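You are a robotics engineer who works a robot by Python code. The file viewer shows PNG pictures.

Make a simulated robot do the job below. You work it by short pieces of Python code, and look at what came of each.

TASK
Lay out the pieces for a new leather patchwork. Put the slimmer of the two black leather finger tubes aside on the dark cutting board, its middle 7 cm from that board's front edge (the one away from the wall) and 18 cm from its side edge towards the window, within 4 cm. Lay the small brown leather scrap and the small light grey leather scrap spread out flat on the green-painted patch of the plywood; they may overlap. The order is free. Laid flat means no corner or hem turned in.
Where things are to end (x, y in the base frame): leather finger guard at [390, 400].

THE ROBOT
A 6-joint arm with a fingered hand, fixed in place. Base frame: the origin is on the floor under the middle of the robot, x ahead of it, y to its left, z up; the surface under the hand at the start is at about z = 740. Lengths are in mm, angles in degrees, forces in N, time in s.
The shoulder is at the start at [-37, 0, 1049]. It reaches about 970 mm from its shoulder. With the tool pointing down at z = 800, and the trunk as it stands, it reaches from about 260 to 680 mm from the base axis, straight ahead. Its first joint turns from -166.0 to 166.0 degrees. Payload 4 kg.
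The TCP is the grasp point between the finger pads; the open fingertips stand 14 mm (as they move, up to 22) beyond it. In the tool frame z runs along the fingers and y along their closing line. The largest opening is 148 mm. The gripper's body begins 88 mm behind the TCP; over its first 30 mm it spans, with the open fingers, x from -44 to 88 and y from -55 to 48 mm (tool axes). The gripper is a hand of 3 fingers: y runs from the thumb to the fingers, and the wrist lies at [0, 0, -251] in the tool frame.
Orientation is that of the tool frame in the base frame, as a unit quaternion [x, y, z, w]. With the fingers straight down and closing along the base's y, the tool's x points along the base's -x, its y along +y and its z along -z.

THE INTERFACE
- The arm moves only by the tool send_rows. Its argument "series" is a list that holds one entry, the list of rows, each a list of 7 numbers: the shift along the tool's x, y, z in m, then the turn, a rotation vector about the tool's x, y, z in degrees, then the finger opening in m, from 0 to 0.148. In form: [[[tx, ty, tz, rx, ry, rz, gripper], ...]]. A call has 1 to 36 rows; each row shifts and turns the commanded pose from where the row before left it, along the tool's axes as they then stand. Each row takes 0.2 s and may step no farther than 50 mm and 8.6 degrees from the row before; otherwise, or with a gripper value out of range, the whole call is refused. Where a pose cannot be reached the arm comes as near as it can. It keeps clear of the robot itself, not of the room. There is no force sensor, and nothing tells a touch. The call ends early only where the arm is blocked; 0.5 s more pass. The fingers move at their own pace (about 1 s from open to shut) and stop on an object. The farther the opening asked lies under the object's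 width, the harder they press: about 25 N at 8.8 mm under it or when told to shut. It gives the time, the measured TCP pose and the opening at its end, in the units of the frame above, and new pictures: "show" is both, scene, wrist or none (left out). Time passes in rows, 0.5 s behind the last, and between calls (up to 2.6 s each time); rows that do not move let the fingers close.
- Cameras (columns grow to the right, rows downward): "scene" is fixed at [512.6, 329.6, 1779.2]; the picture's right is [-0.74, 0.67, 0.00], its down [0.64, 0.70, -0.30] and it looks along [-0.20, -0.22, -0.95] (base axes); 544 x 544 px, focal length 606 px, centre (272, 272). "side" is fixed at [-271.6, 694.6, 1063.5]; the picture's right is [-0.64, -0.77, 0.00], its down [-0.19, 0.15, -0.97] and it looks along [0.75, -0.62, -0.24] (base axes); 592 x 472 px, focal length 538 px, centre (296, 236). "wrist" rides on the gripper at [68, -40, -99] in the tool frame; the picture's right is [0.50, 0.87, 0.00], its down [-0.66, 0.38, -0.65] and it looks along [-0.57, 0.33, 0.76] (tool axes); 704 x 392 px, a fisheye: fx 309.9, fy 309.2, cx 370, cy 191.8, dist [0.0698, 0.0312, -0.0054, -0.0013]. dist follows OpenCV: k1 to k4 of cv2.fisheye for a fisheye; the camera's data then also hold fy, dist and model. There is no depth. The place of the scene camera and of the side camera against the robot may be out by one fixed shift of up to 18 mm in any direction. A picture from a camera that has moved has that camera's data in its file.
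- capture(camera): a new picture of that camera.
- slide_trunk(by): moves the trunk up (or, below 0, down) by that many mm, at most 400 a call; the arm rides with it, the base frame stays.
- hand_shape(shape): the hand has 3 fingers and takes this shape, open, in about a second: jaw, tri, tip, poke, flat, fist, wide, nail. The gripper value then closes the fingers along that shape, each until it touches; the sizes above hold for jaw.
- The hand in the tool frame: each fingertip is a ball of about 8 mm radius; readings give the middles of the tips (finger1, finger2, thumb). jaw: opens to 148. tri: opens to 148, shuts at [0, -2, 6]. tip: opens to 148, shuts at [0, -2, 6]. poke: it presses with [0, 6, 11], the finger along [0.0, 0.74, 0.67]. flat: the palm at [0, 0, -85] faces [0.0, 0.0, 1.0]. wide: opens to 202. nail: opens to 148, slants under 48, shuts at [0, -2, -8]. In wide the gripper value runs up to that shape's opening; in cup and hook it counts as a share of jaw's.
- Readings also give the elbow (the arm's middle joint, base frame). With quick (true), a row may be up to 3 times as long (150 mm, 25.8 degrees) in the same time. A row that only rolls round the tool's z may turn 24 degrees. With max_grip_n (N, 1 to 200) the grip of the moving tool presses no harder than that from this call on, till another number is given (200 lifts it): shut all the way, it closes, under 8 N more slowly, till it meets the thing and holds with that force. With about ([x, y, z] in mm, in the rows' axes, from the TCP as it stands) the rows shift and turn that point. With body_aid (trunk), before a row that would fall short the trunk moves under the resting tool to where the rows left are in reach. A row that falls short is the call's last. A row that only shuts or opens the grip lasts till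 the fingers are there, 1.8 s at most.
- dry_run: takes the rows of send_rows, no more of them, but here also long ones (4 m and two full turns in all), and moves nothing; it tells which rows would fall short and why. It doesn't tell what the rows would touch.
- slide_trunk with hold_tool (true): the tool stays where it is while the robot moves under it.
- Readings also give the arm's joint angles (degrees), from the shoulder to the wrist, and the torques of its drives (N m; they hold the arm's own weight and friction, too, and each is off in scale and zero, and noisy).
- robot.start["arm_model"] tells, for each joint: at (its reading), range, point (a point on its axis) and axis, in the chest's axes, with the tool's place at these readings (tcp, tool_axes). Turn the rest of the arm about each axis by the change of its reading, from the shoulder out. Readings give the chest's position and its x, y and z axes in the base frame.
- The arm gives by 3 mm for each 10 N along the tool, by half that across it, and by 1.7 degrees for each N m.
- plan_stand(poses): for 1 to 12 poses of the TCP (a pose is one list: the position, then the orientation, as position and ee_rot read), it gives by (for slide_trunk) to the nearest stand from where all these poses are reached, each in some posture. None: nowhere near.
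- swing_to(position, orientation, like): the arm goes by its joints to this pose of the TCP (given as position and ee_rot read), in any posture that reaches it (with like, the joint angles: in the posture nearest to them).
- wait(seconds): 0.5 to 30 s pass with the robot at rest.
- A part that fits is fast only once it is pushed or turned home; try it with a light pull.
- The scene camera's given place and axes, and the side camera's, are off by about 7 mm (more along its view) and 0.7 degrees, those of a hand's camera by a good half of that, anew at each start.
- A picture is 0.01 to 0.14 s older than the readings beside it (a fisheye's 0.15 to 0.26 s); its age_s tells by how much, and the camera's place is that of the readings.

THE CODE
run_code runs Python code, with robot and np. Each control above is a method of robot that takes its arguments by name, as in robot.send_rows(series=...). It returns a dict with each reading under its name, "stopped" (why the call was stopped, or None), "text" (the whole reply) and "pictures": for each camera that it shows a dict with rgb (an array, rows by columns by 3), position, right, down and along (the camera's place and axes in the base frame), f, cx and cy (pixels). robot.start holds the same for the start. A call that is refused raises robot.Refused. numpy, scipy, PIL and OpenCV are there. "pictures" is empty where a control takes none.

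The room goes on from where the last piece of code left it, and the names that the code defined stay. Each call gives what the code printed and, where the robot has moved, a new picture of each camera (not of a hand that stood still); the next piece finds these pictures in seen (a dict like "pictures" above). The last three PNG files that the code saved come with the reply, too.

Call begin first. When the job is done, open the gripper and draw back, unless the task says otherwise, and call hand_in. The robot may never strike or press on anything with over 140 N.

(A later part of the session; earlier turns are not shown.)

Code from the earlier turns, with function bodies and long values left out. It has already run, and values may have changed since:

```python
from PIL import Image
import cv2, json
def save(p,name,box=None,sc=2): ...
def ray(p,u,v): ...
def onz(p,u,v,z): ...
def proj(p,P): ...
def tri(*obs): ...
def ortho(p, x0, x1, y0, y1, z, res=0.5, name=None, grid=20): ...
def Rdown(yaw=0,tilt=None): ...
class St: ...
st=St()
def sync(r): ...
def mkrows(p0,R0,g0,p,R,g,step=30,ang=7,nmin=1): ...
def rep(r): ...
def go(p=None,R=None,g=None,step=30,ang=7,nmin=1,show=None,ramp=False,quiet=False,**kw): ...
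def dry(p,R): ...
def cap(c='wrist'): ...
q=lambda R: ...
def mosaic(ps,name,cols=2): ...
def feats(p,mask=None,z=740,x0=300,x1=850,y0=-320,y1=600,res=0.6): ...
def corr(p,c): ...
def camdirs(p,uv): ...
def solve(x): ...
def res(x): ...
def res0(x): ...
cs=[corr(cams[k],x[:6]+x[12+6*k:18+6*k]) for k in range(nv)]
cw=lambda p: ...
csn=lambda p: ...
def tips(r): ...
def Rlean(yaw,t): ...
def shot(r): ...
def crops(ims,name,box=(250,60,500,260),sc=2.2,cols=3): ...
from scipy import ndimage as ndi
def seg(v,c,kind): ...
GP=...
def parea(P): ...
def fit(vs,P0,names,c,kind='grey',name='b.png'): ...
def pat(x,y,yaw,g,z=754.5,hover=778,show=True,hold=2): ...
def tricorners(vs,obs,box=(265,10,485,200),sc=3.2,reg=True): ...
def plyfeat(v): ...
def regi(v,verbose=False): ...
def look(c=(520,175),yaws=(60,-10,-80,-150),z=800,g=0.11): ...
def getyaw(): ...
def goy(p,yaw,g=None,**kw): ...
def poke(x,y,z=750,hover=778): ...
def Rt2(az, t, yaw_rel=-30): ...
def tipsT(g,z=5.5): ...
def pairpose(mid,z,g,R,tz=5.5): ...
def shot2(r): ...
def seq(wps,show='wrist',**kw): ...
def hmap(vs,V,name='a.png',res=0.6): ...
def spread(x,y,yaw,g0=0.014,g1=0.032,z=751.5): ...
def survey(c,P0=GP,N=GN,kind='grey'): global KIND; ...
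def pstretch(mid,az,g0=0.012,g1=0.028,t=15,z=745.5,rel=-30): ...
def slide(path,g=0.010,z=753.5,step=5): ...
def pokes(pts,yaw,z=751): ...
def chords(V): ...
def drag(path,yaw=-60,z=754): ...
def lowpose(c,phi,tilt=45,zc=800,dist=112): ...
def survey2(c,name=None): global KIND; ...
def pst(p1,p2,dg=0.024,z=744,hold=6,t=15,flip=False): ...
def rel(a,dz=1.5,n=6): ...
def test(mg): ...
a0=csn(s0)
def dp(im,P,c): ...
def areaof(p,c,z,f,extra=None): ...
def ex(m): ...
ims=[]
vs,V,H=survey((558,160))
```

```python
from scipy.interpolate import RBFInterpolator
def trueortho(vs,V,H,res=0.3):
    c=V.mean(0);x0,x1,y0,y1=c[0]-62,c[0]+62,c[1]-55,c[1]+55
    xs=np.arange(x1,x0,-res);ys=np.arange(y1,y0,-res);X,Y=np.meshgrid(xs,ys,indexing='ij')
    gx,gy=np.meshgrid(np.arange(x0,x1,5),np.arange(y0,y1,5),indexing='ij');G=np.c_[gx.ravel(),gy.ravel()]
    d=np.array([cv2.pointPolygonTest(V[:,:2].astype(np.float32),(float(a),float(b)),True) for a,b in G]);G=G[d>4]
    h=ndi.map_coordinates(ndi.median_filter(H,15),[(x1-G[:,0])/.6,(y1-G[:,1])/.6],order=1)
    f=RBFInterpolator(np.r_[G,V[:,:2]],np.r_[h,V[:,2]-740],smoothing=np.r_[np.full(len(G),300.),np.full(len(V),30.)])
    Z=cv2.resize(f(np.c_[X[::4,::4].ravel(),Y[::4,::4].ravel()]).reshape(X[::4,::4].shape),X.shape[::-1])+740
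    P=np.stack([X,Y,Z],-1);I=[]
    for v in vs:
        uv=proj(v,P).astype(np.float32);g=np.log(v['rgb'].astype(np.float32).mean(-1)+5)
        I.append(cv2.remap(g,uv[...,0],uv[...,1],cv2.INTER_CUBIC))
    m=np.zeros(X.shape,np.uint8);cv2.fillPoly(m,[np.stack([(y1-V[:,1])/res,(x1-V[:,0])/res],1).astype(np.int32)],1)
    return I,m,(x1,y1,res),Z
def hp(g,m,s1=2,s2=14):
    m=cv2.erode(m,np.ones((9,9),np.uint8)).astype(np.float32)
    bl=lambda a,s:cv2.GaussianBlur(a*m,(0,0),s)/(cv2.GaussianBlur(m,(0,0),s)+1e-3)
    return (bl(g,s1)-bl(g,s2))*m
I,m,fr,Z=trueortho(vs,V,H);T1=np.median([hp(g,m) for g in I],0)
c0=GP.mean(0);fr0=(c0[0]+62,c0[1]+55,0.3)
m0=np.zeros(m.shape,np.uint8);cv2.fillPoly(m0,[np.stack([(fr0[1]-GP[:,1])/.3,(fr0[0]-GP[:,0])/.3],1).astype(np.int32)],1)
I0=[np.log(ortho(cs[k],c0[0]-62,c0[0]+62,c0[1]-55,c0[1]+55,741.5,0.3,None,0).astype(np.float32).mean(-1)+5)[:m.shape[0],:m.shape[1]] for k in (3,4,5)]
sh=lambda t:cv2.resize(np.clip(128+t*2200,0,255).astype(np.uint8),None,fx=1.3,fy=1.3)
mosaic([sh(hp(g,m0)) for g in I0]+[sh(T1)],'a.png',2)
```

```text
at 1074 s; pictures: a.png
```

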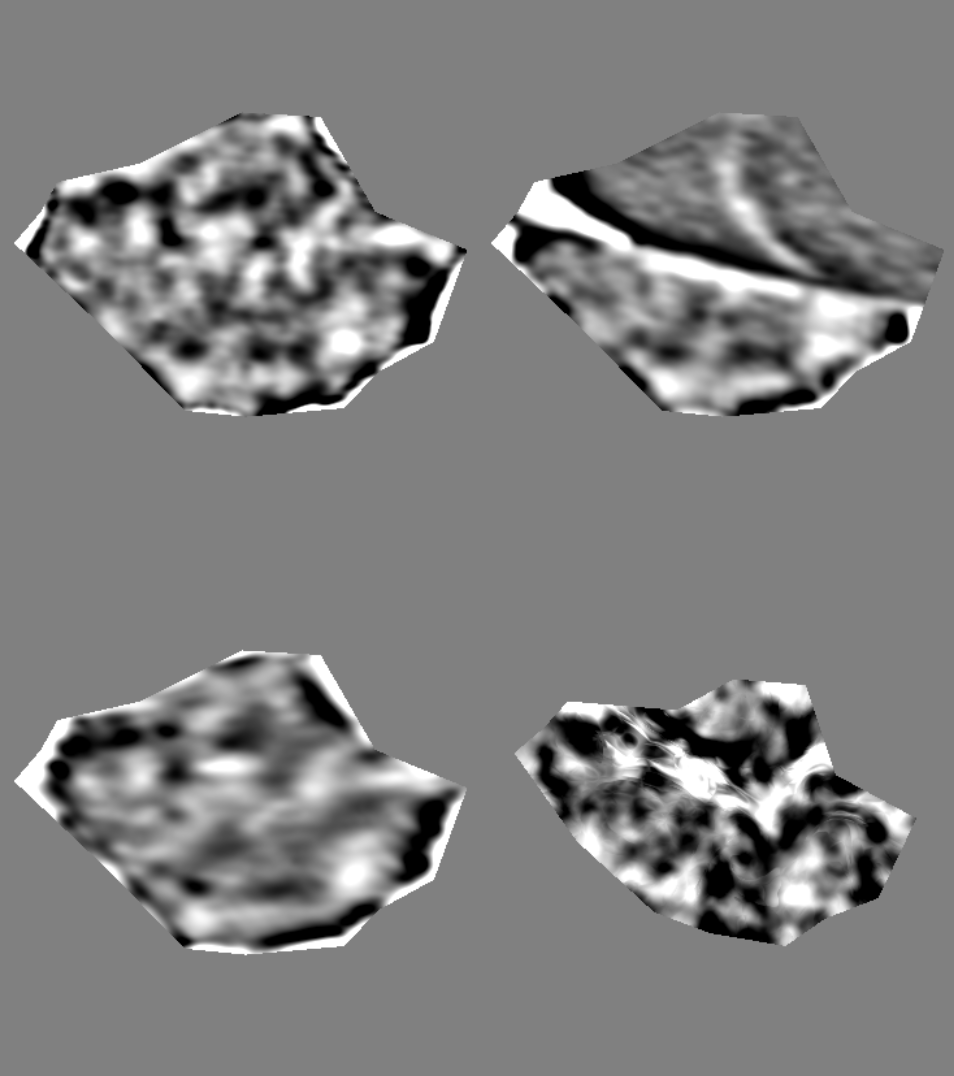

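```python
def pst(p1,p2,g1=0.04,z=743,t=15,flip=False,g0=None,mg=1,wait=0):
    p1=np.array(p1,float);p2=np.array(p2,float);mid=(p1+p2)/2;d=p1-p2;L=np.linalg.norm(d)
    az=np.degrees(np.arctan2(d[1],d[0]))+(90 if flip else -90)
    while az-30>68: az-=360
    while az-30<-232: az+=360
    assert az-30<=68,('yaw out',az)
    if g0 is None: g0=max((L-16)/0.87,4)/1000
    R=Rt2(az,t,-30);dg=g1-g0
    goy([mid[0],mid[1],800],az-30,g=g0,max_grip_n=200)
    go(pairpose(mid,778,g0,R),R,nmin=4,quiet=True)
    r=go(pairpose(mid,768,g0,R),step=5,quiet=True);ims.append(cw(cap()));T=tips(r);L=np.linalg.norm(T[0]-T[2])
    P=lambda zz,g:(pairpose(mid,zz,g,R),g)
    r=seq([(*P(751,g0),5),(*P(z+3,g0),1),(*P(z,g0+.004),1),(*P(z,g0+dg*.4),1),(*P(z,g0+dg*.7),1),(*P(z,g1),1)],max_grip_n=mg);shot2(r)
    T=tips(r);print('   start',round(L,1),'now',round(np.linalg.norm(T[0]-T[2]),1),'nominal',round(16+870*g1,1),'t',r['clock'])
    return mid,R,g1,z,az
ims=[]
a=pst((577,160),(561,160),g1=0.042,z=742.5)
rel(a)
vs,V=survey2((558,160))
mosaic([ortho(v,505,620,100,225,743,0.2,None,10) for v in ims],'a.png',2)
```

```text
tq -13.6 -2.99 tips [[597.5, 160.9, 749.9], [570.9, 117.7, 759.3], [543.4, 161.6, 750.9]]
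   start 16.9 now 54.1 nominal 52.5 t 1081.8
A(567,213,h8.1) a(573,204,h8.8) B(579,199,h11.6) C(578,175,h7.6) D(586,161,h2.9) E(583,141,h2.5) F(564,135,h14.8) G(552,116,h17.0) H(532,124,h6.5) I(527,137,h4.2) J(521,145,h1.4) K(522,167,h7.0) L(526,180,h8.2) M(546,196,h0.4)
area ratio 0.794 rms 0.91
{'AG': 97.9, 'DK': 63.8, 'EL': 68.9, 'BJ': 79.8, 'AD': 54.9, 'CM': 38.7, 'FJ': 46.4}
at 1097 s; pictures: scene, wrist, side, b.png, a.png
```

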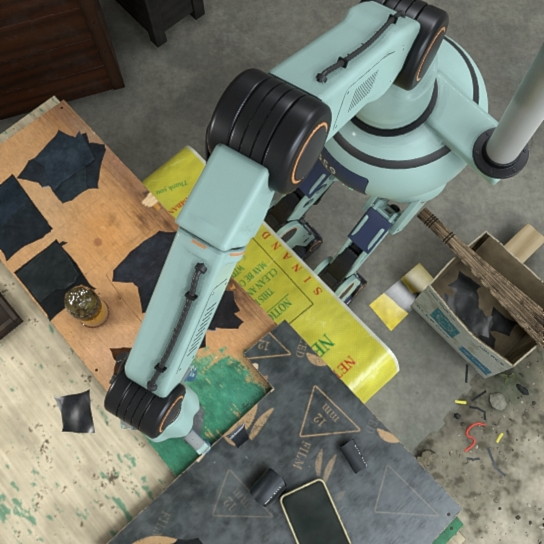

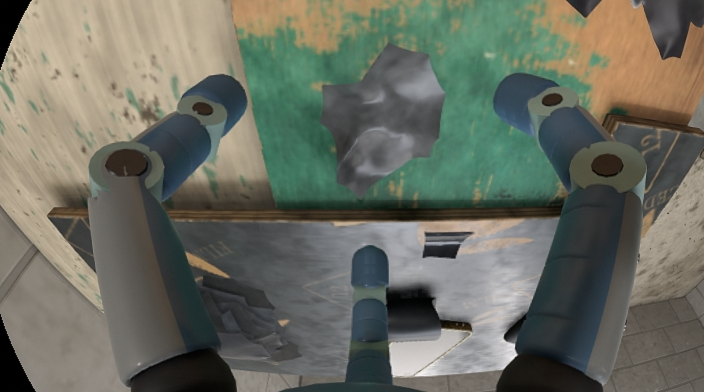

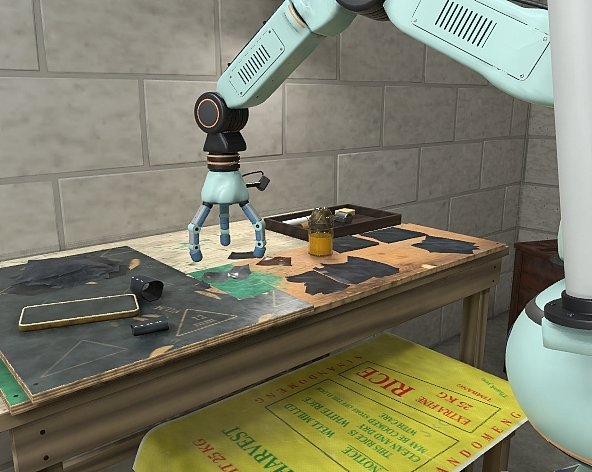

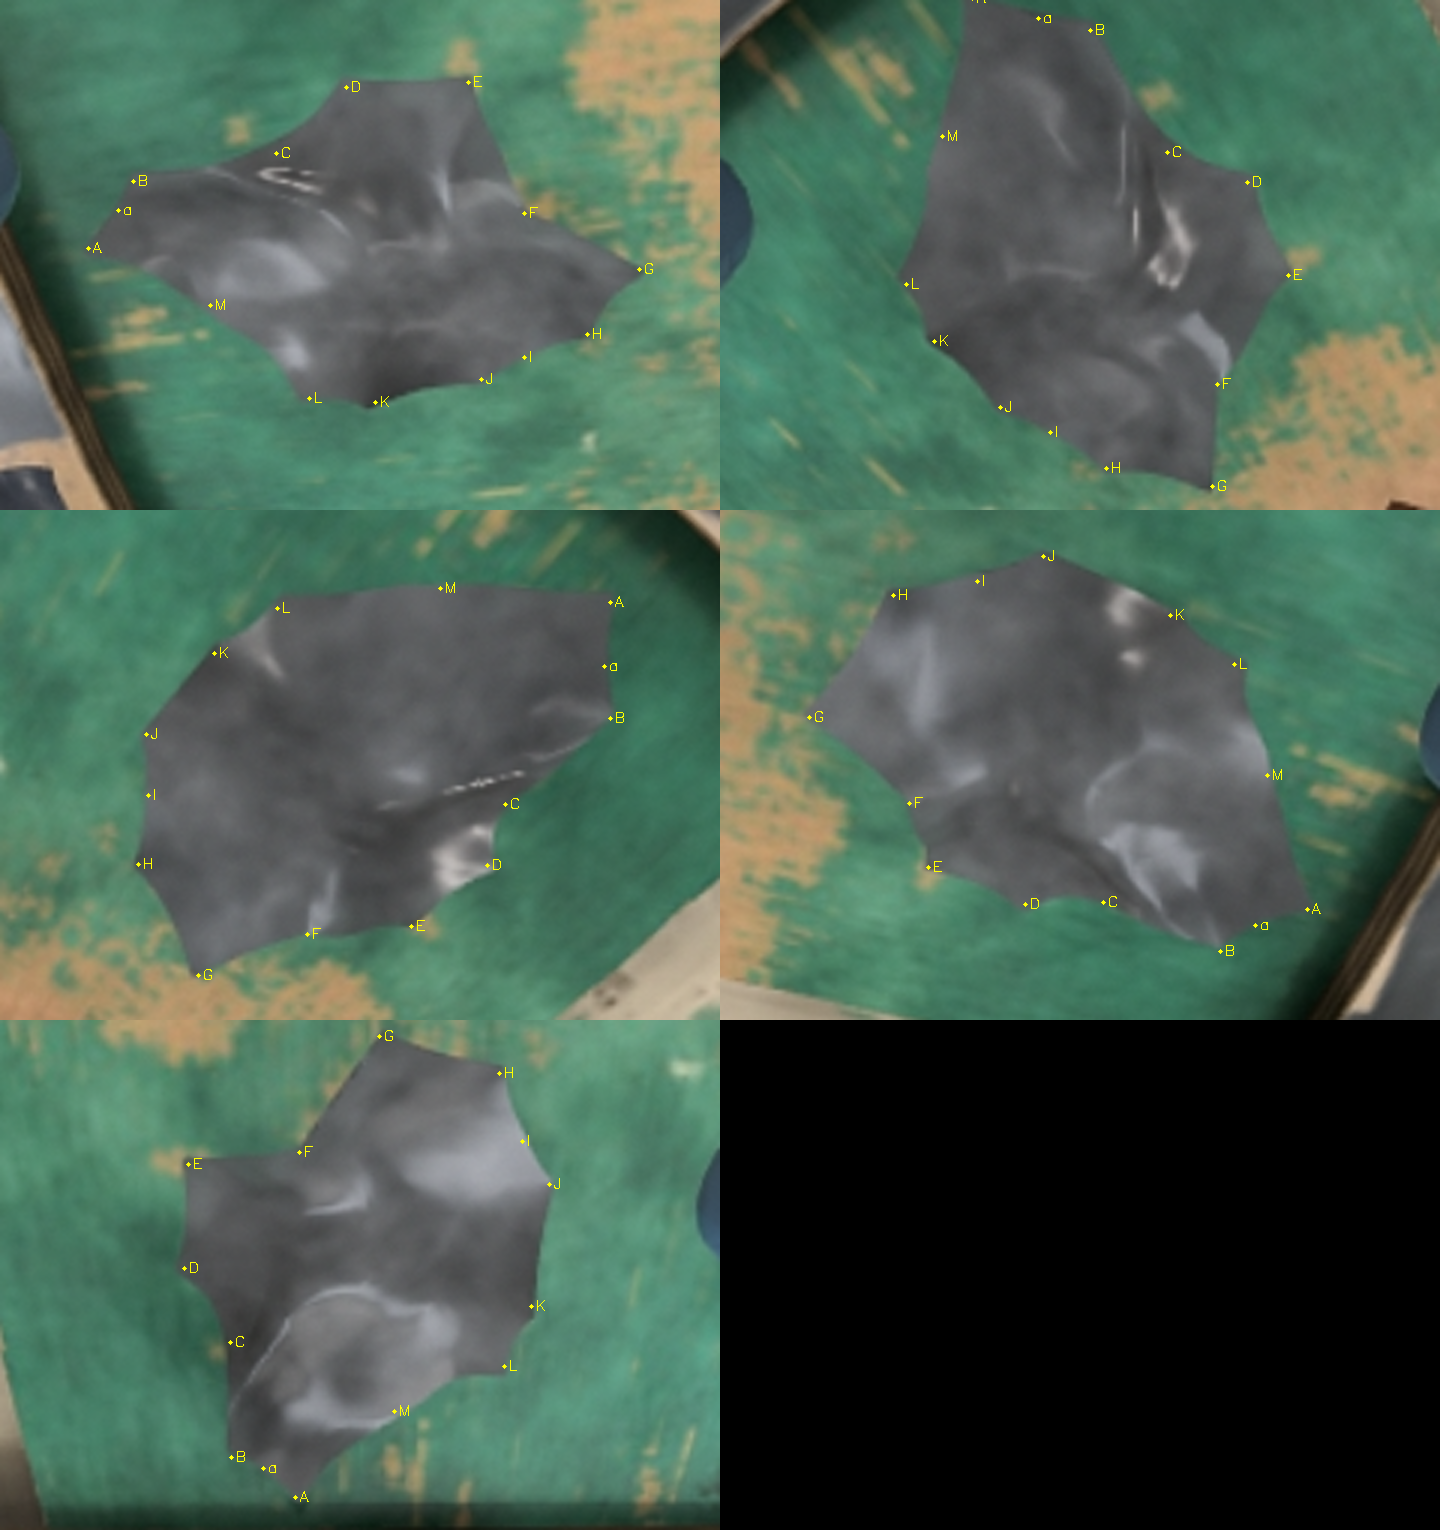

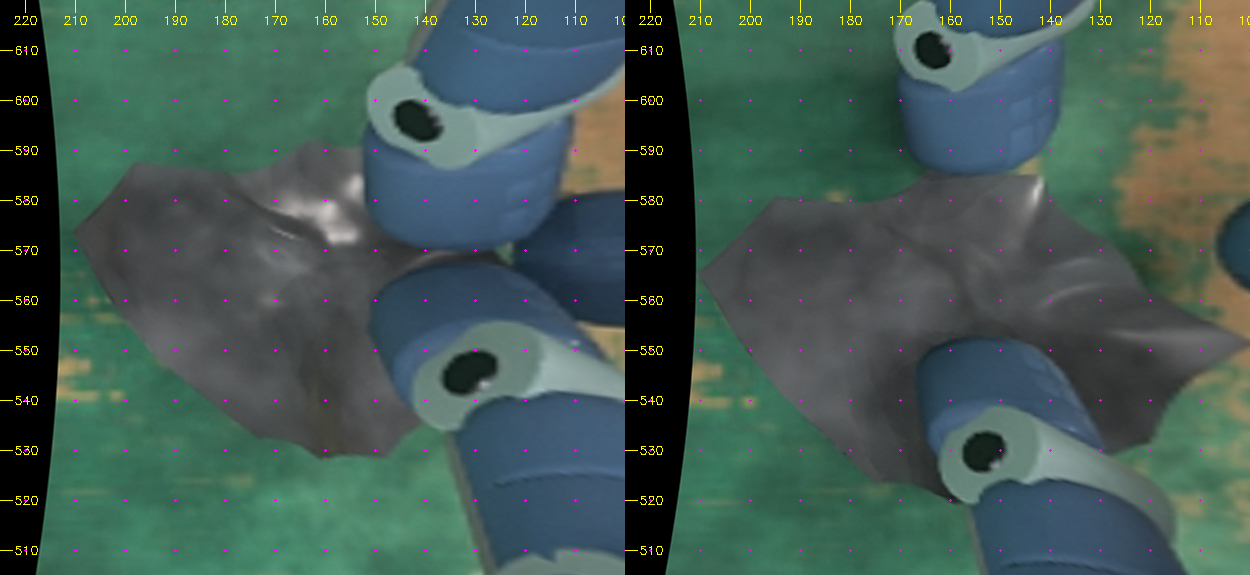

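```python
im=ortho(a0,390,660,40,260,740,0.25,None,20)
Image.fromarray(im).save('a.png')
i=ortho(a0,390,625,40,226,740,1,None,0).astype(float)
gm=(i[...,1]-i[...,0])>10
xs=np.arange(625,390,-1);ys=np.arange(226,40,-1)
gm[:, :][np.ix_(xs<415,ys>148)]=False
print('centroid',(gm.sum(1)@xs)/gm.sum(),(gm.sum(0)@ys)/gm.sum(),gm.sum())
print('by x',[(int(x),round(gm[k-5:k+5,:112].mean(),2)) for k,x in enumerate(xs) if x%20==0 and k>=5])
print('by y',[(int(y),round(gm[:200,k-3:k+3].mean(),2)) for k,y in enumerate(ys) if y%10==0 and k>=3])
```

```text
centroid 527.1512508995471 165.25365110273884 23623
by x [(620, np.float64(1.0)), (600, np.float64(1.0)), (580, np.float64(0.92)), (560, np.float64(0.97)), (540, np.float64(0.97)), (520, np.float64(1.0)), (500, np.float64(1.0)), (480, np.float64(0.99)), (460, np.float64(0.94)), (440, np.float64(0.85)), (420, np.float64(0.03)), (400, np.float64(0.0))]
by y [(220, np.float64(0.98)), (210, np.float64(0.98)), (200, np.float64(0.98)), (190, np.float64(0.95)), (180, np.float64(1.0)), (170, np.float64(1.0)), (160, np.float64(1.0)), (150, np.float64(0.99)), (140, np.float64(0.96)), (130, np.float64(0.88)), (120, np.float64(0.79)), (110, np.float64(0.59)), (100, np.float64(0.36)), (90, np.float64(0.21)), (80, np.float64(0.0)), (70, np.float64(0.01)), (60, np.float64(0.02)), (50, np.float64(0.0))]
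at 1097 s; pictures: a.png
```

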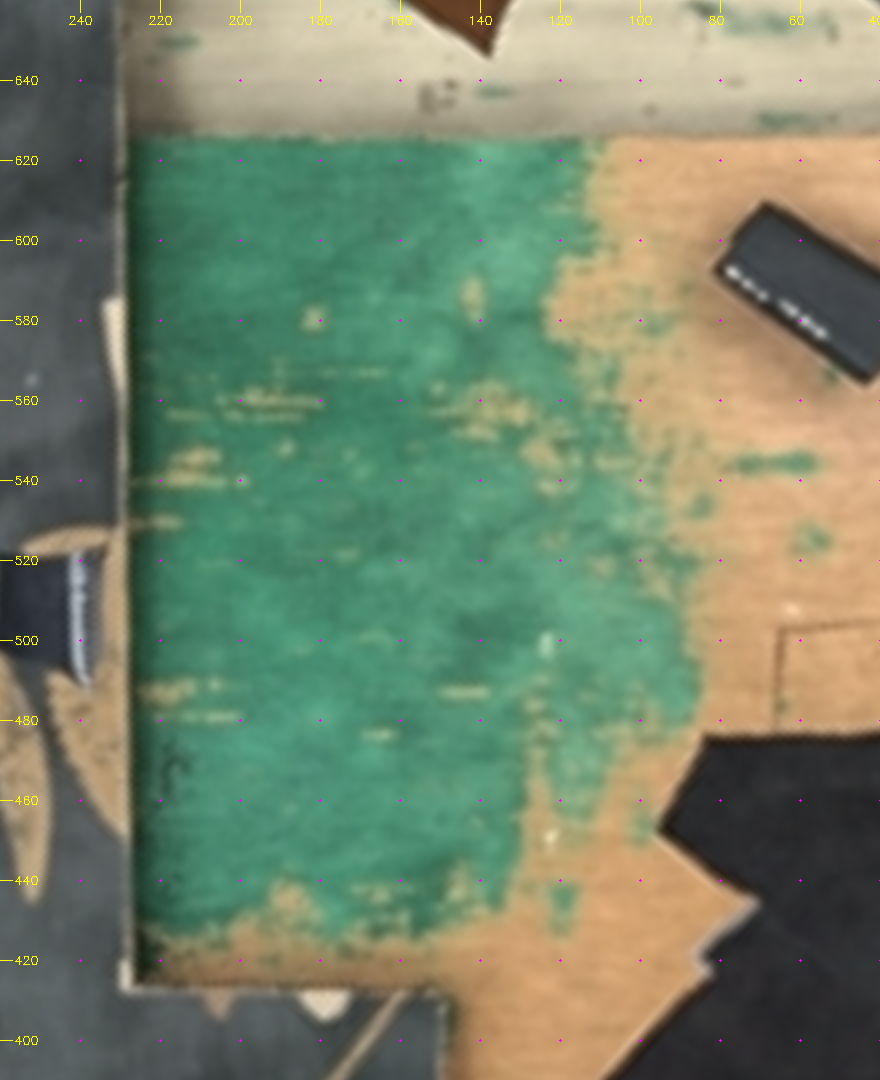

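```python
ims=[]
drag([(545,160),(492,164)],yaw=-30)
vs,V,H=survey((500,165)); chords(V)
```

```text
tq -15.18 -4.07 tips [[482.0, 178.9, 788.5], [510.6, 162.7, 788.2], [493.0, 163.4, 749.6]]
A(507,211,h8.1) a(515,203,h8.4) B(521,198,h11.2) C(520,175,h7.9) D(529,160,h2.3) E(527,141,h2.8) F(508,133,h15.2) G(497,115,h16.7) H(476,122,h6.3) I(471,133,h4.3) J(465,142,h1.6) K(465,164,h6.8) L(469,177,h8.2) M(487,194,h0.3)
area ratio 0.789 rms 0.91
height pct 50/90/max [ 5.  9. 12.]
{'AG': 97.0, 'DK': 64.1, 'EL': 68.2, 'BJ': 79.4, 'AD': 55.3, 'CM': 38.0, 'FJ': 46.0}
at 1124 s; pictures: scene, wrist, side, b.png, a.png
```

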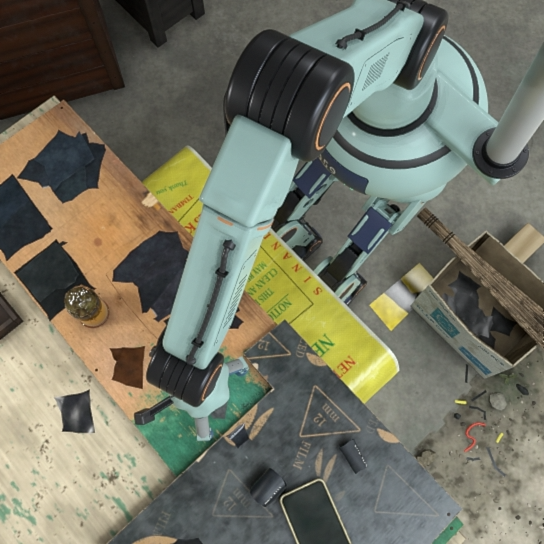

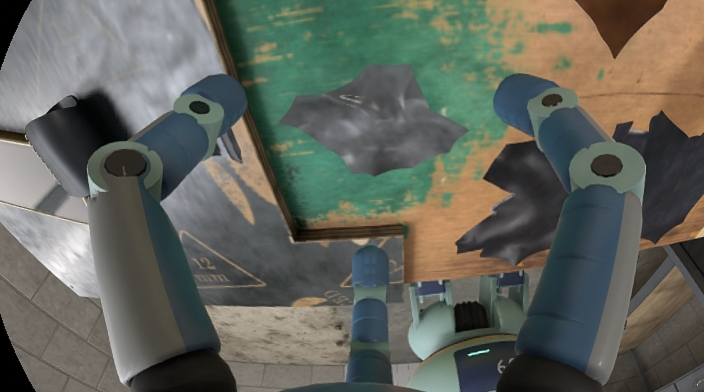

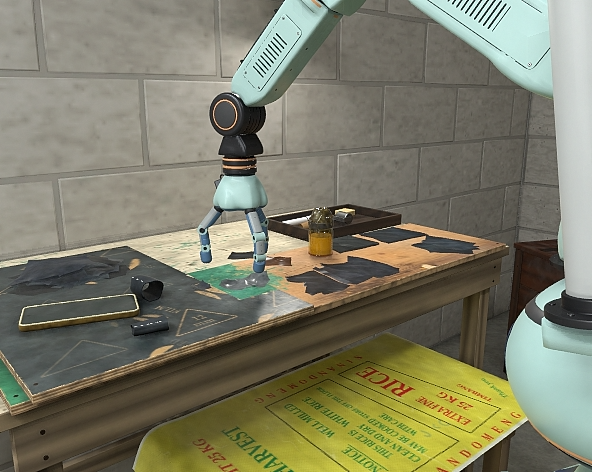

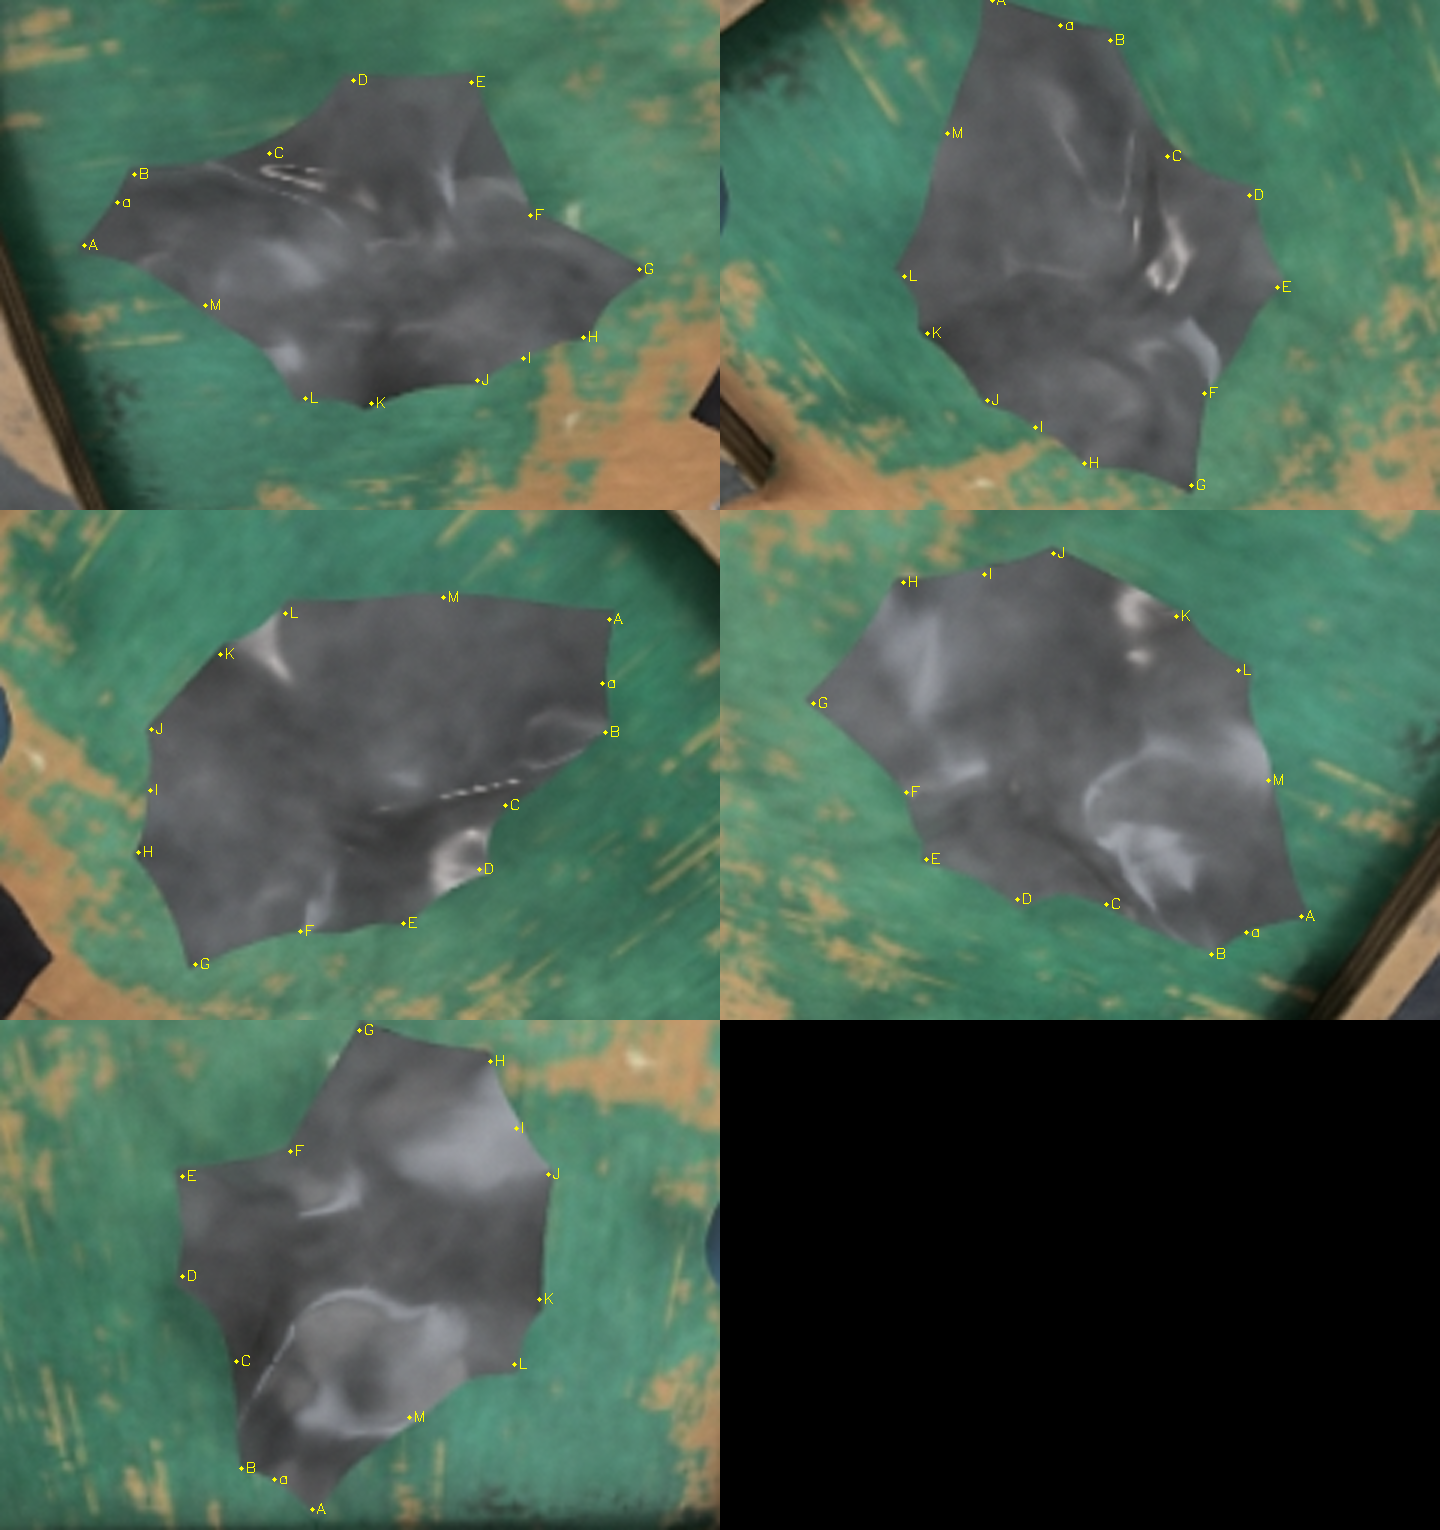

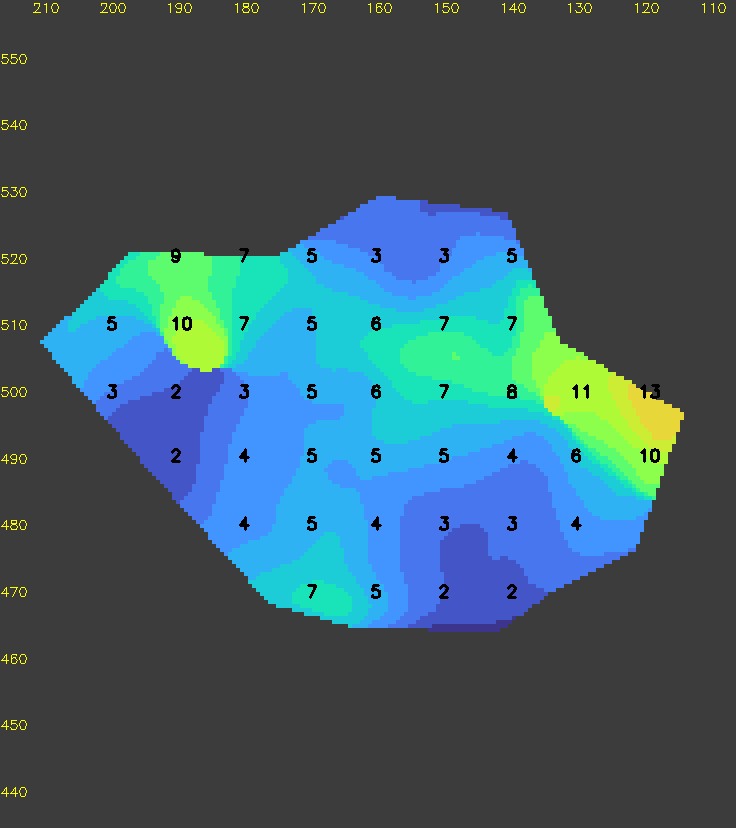

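```python
ims=[]
a=pst((516,150),(494,136),g1=0.034,z=742.5)
rel(a)
vs,V=survey2((498,163))
crops(ims,'a.png',box=(220,30,520,230),sc=2.4,cols=2)
```

```text
tq -11.62 -1.6 tips [[518.9, 153.4, 750.6], [526.4, 112.2, 757.6], [491.1, 132.7, 750.7]]
   start 24.9 now 34.6 nominal 45.6 t 1131.9
A(506,210,h8.7) a(513,202,h9.0) B(519,197,h11.8) C(519,175,h7.0) D(528,160,h1.4) E(527,141,h3.6) F(506,133,h13.2) G(495,114,h16.7) H(475,121,h6.1) I(469,133,h4.0) J(463,142,h1.8) K(464,163,h8.3) L(468,175,h9.2) M(486,192,h-0.1)
area ratio 0.789 rms 0.88
{'AG': 96.4, 'DK': 64.5, 'EL': 68.8, 'BJ': 79.3, 'AD': 55.2, 'CM': 38.1, 'FJ': 45.8}
at 1148 s; pictures: scene, wrist, side, b.png, a.png
```

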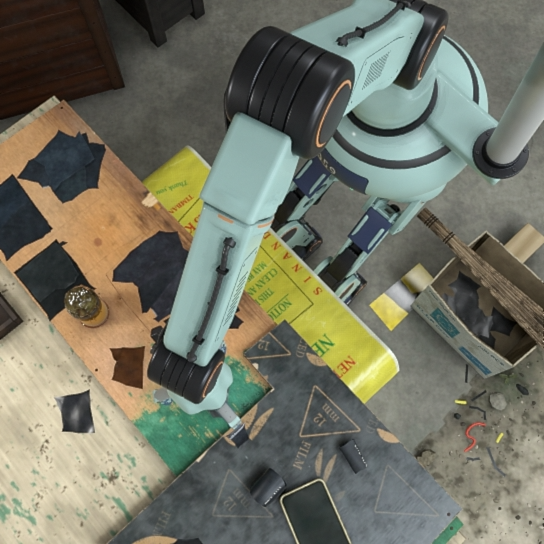

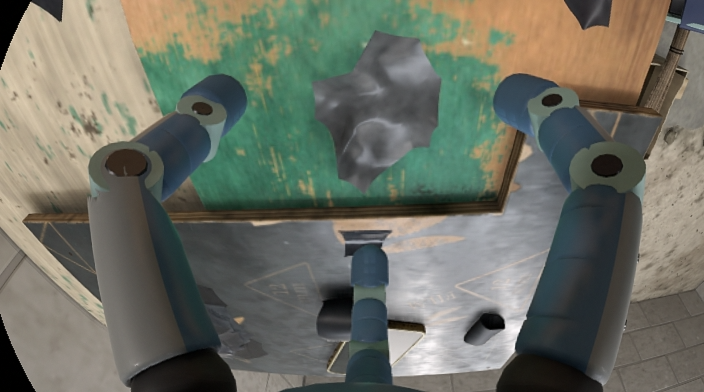

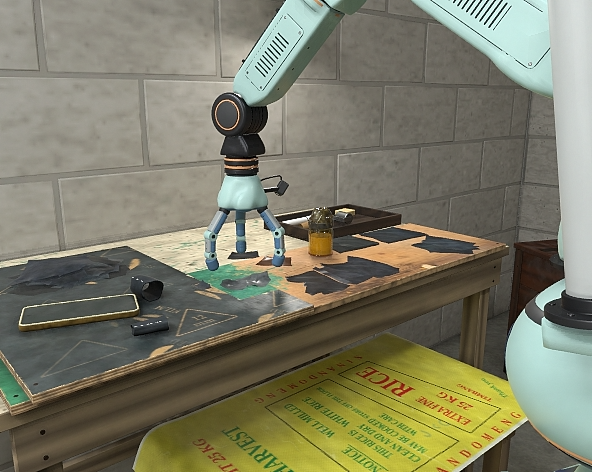

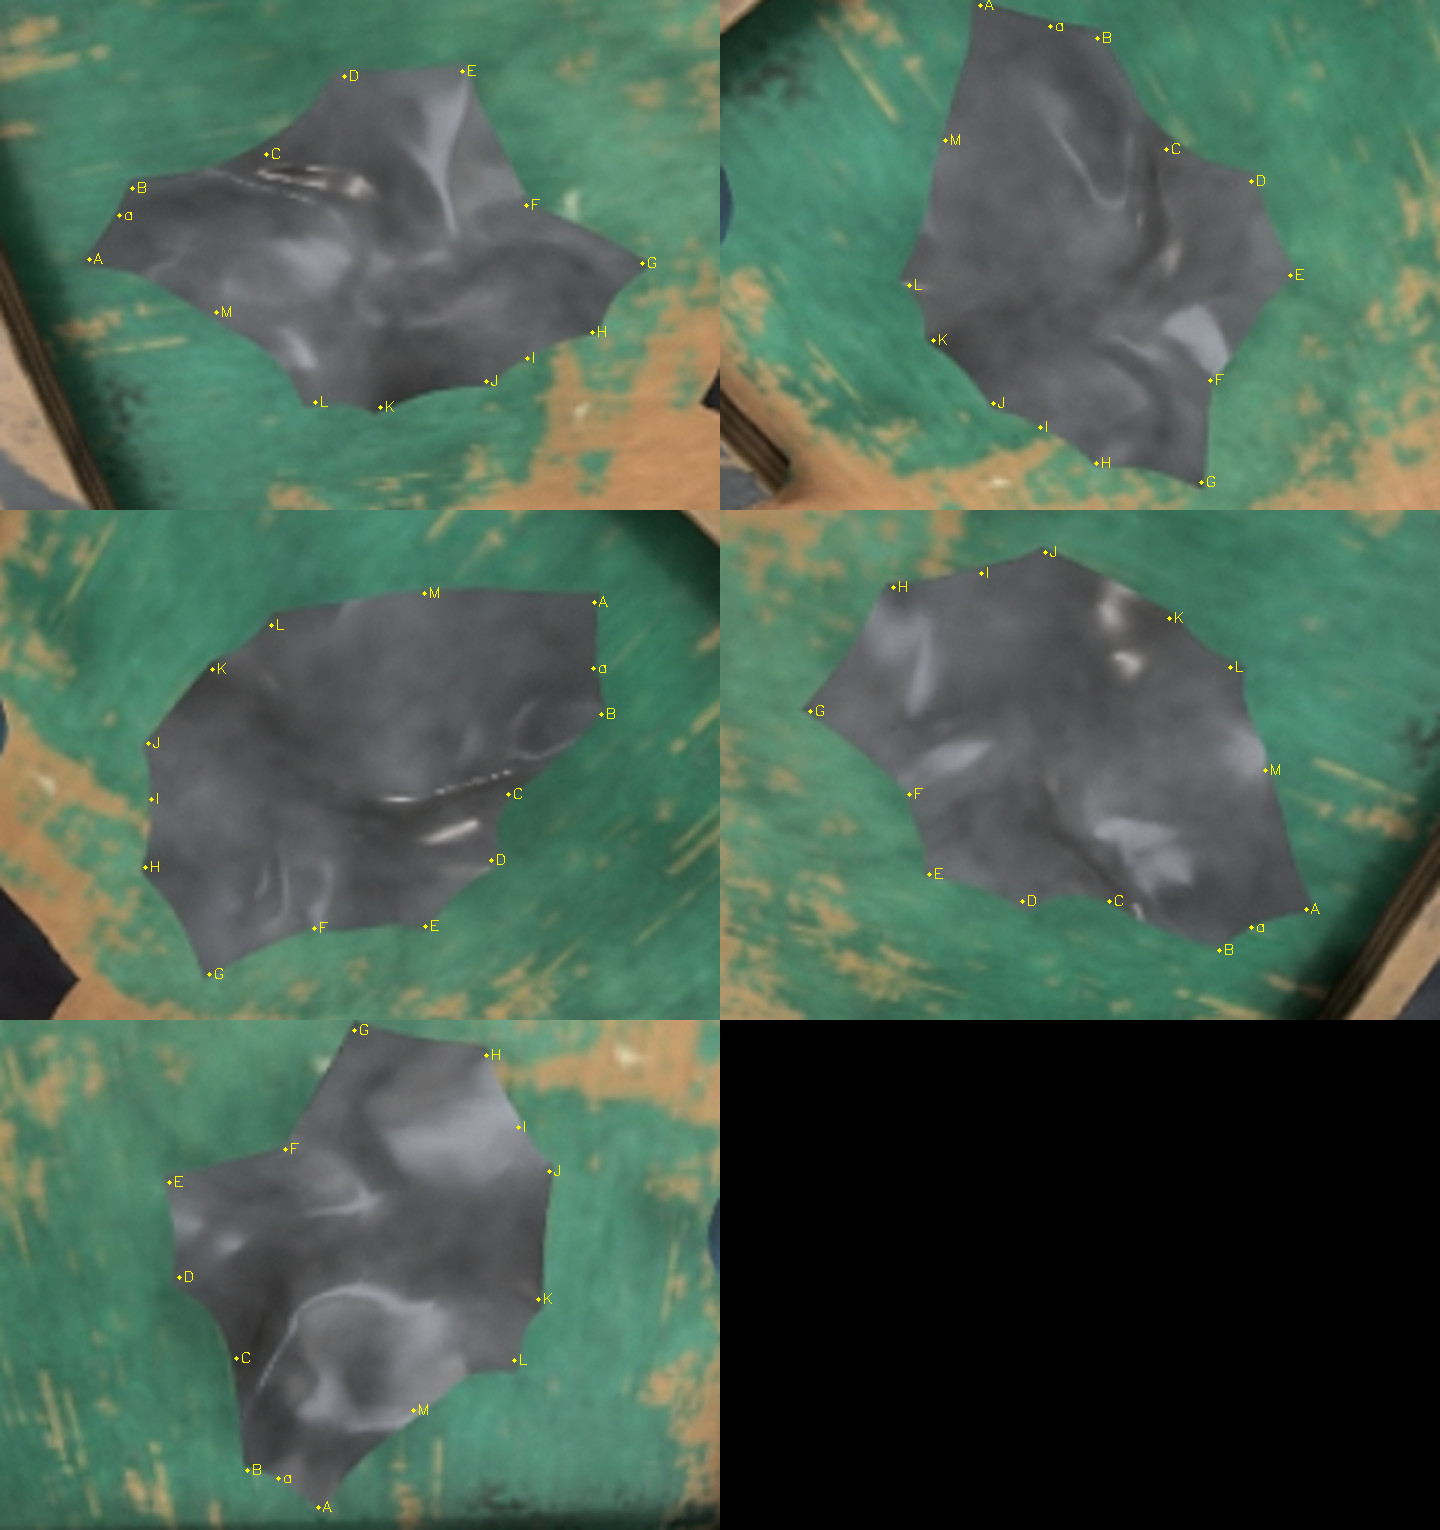

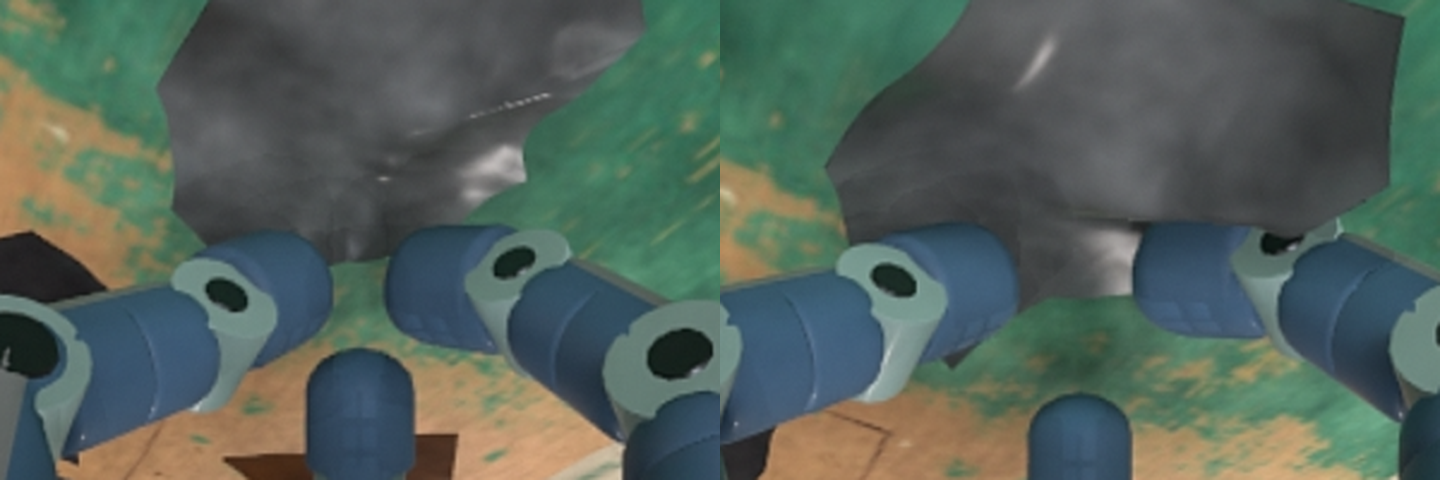

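```python
ims=[]
a=pst((502,168),(502,150),g1=0.058,z=738.5)
rel(a,dz=2,n=7)
vs,V=survey2((498,163))
crops(ims,'a.png',box=(200,30,540,230),sc=2.1,cols=2)
```

```text
tq -4.77 1.34 tips [[500.0, 191.0, 748.5], [555.9, 160.5, 758.7], [501.6, 127.8, 748.4]]
   start 16.6 now 63.2 nominal 66.5 t 1155.4
A(509,208,h9.3) a(515,200,h7.2) B(522,195,h7.8) C(521,170,h3.0) D(529,157,h2.8) E(527,137,h2.3) F(505,128,h11.3) G(493,110,h9.7) H(473,122,h1.7) I(469,135,h2.7) J(463,143,h1.8) K(467,163,h12.9) L(471,175,h14.2) M(487,192,h2.0)
area ratio 0.802 rms 0.89
{'AG': 99.0, 'DK': 63.7, 'EL': 68.2, 'BJ': 78.5, 'AD': 55.8, 'CM': 40.4, 'FJ': 46.0}
at 1170 s; pictures: scene, wrist, side, b.png, a.png
```

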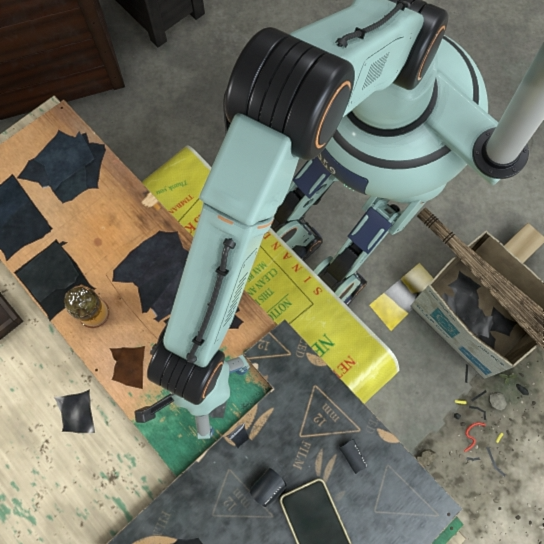

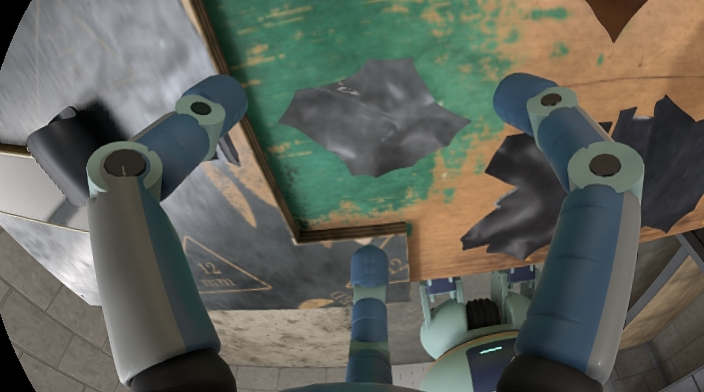

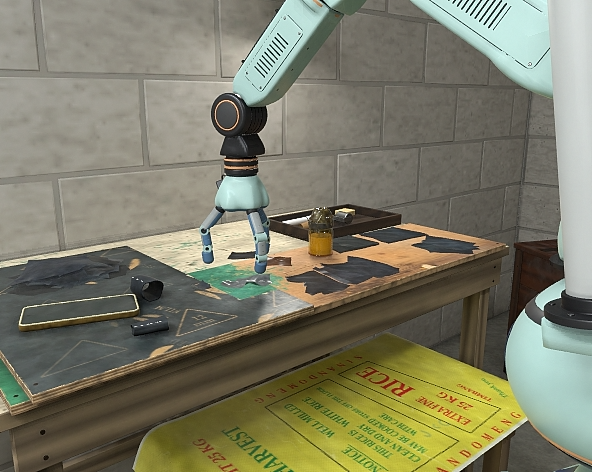

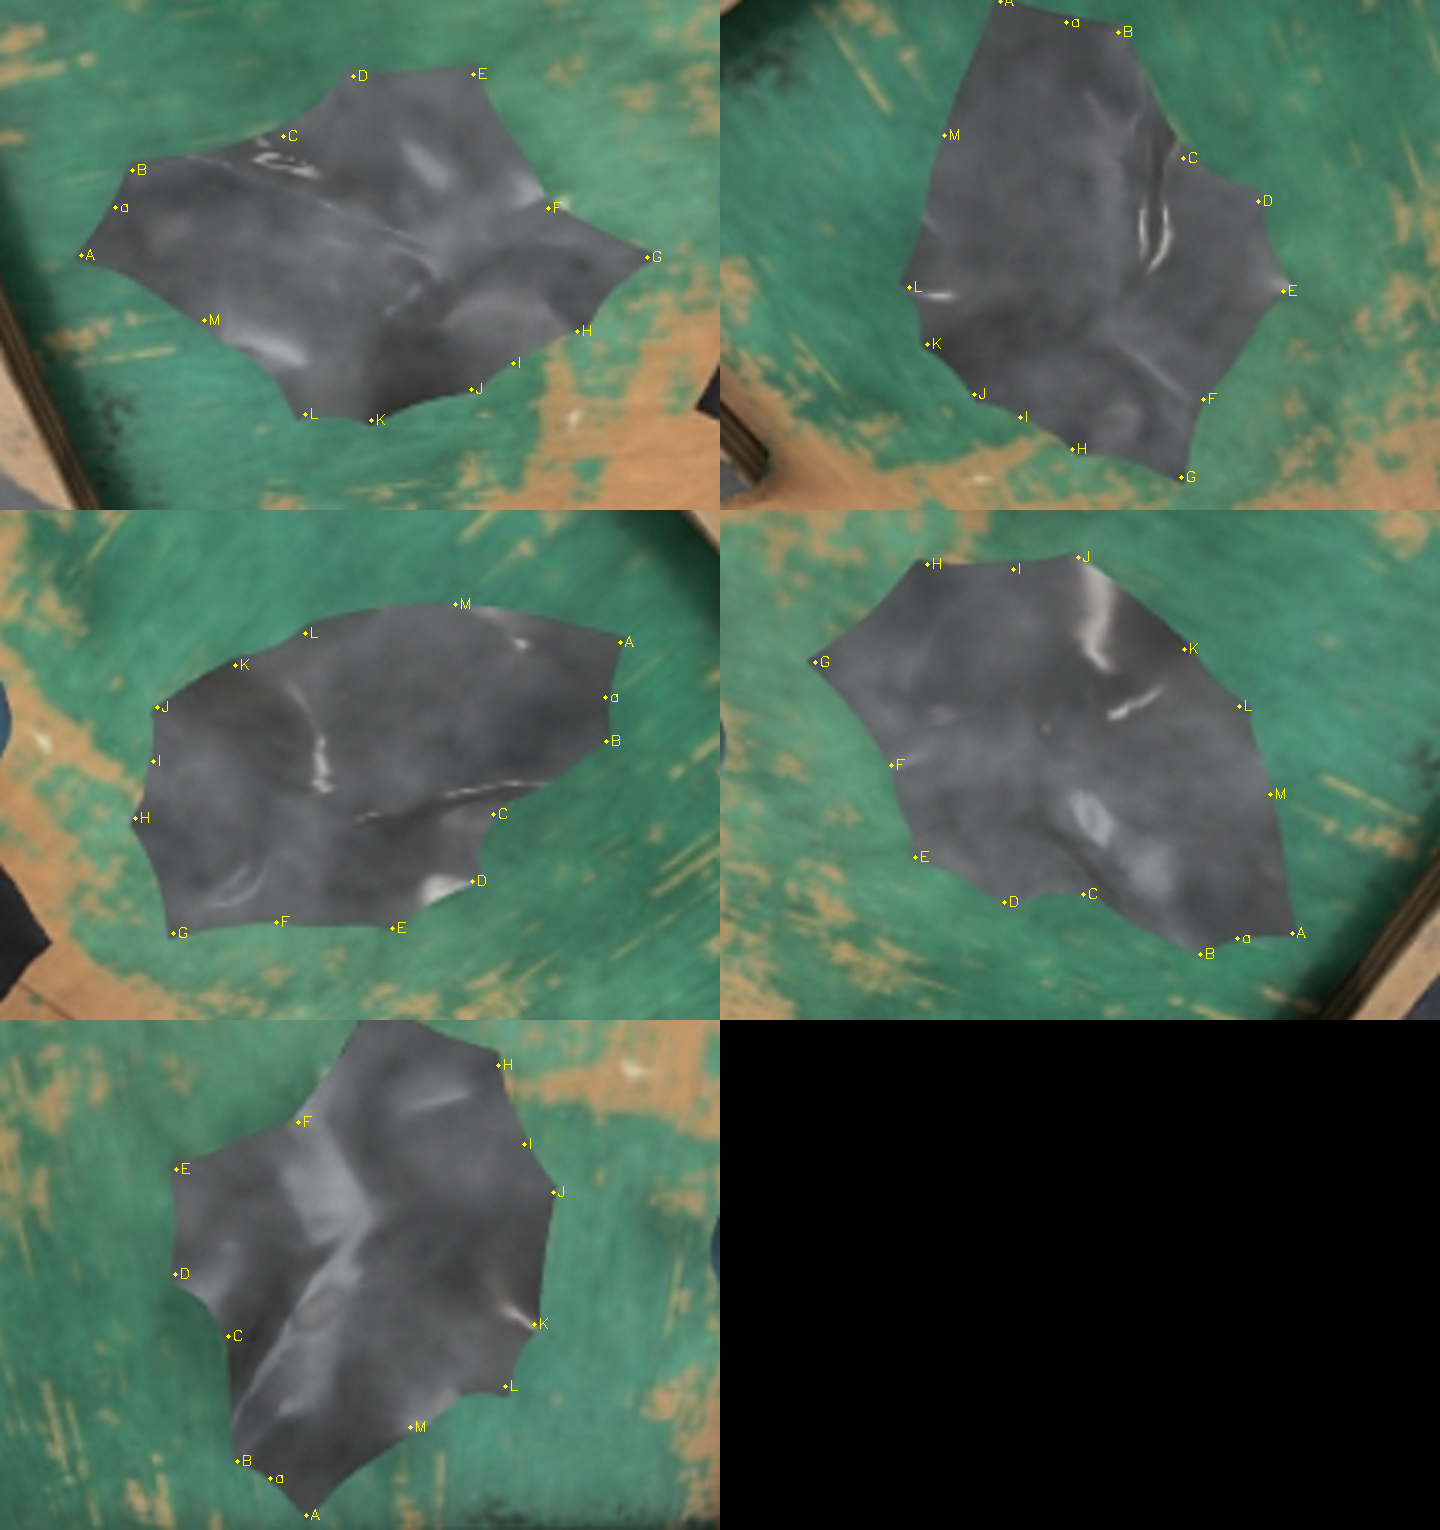

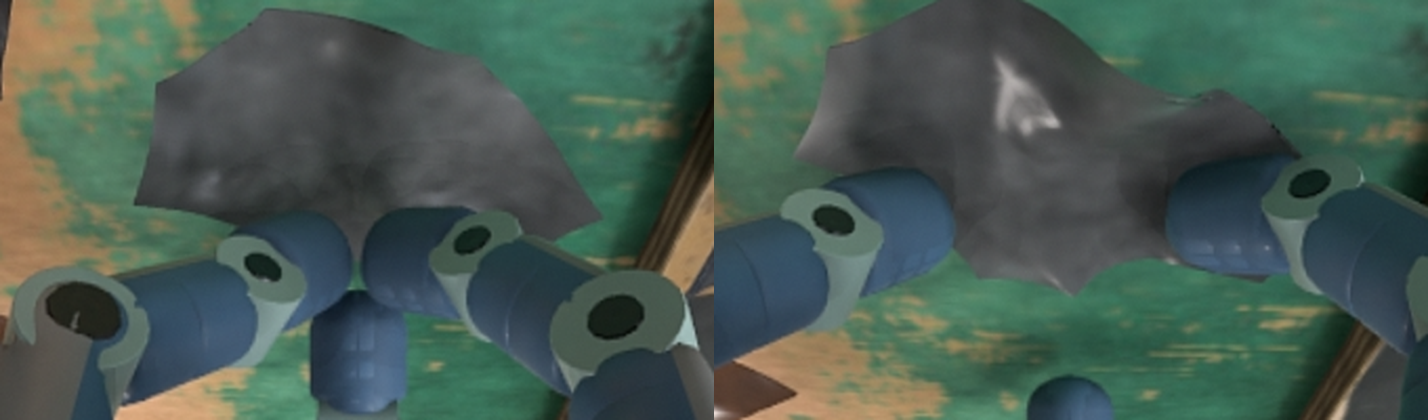

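```python
ims=[]
a=pst((509,155),(494,164),g1=0.044,z=738.5)
rel(a,dz=2,n=7)
vs,V=survey2((498,163))
crops(ims,'a.png',box=(200,30,540,230),sc=2.1,cols=2)
```

```text
tq -9.22 -1.7 tips [[522.5, 149.5, 747.7], [480.4, 120.6, 754.1], [482.9, 169.8, 748.9]]
   start 17.9 now 44.5 nominal 54.3 t 1177.1
A(502,209,h13.1) a(508,200,h13.7) B(513,195,h17.5) C(512,175,h12.4) D(521,158,h5.7) E(521,140,h0.9) F(499,129,h7.1) G(487,112,h1.6) H(467,123,h3.2) I(461,135,h5.8) J(455,144,h2.6) K(458,166,h7.0) L(463,179,h7.0) M(482,194,h0.7)
area ratio 0.801 rms 0.91
{'AG': 99.0, 'DK': 63.9, 'EL': 70.1, 'BJ': 78.4, 'AD': 54.9, 'CM': 36.7, 'FJ': 46.1}
at 1192 s; pictures: scene, wrist, side, b.png, a.png
```

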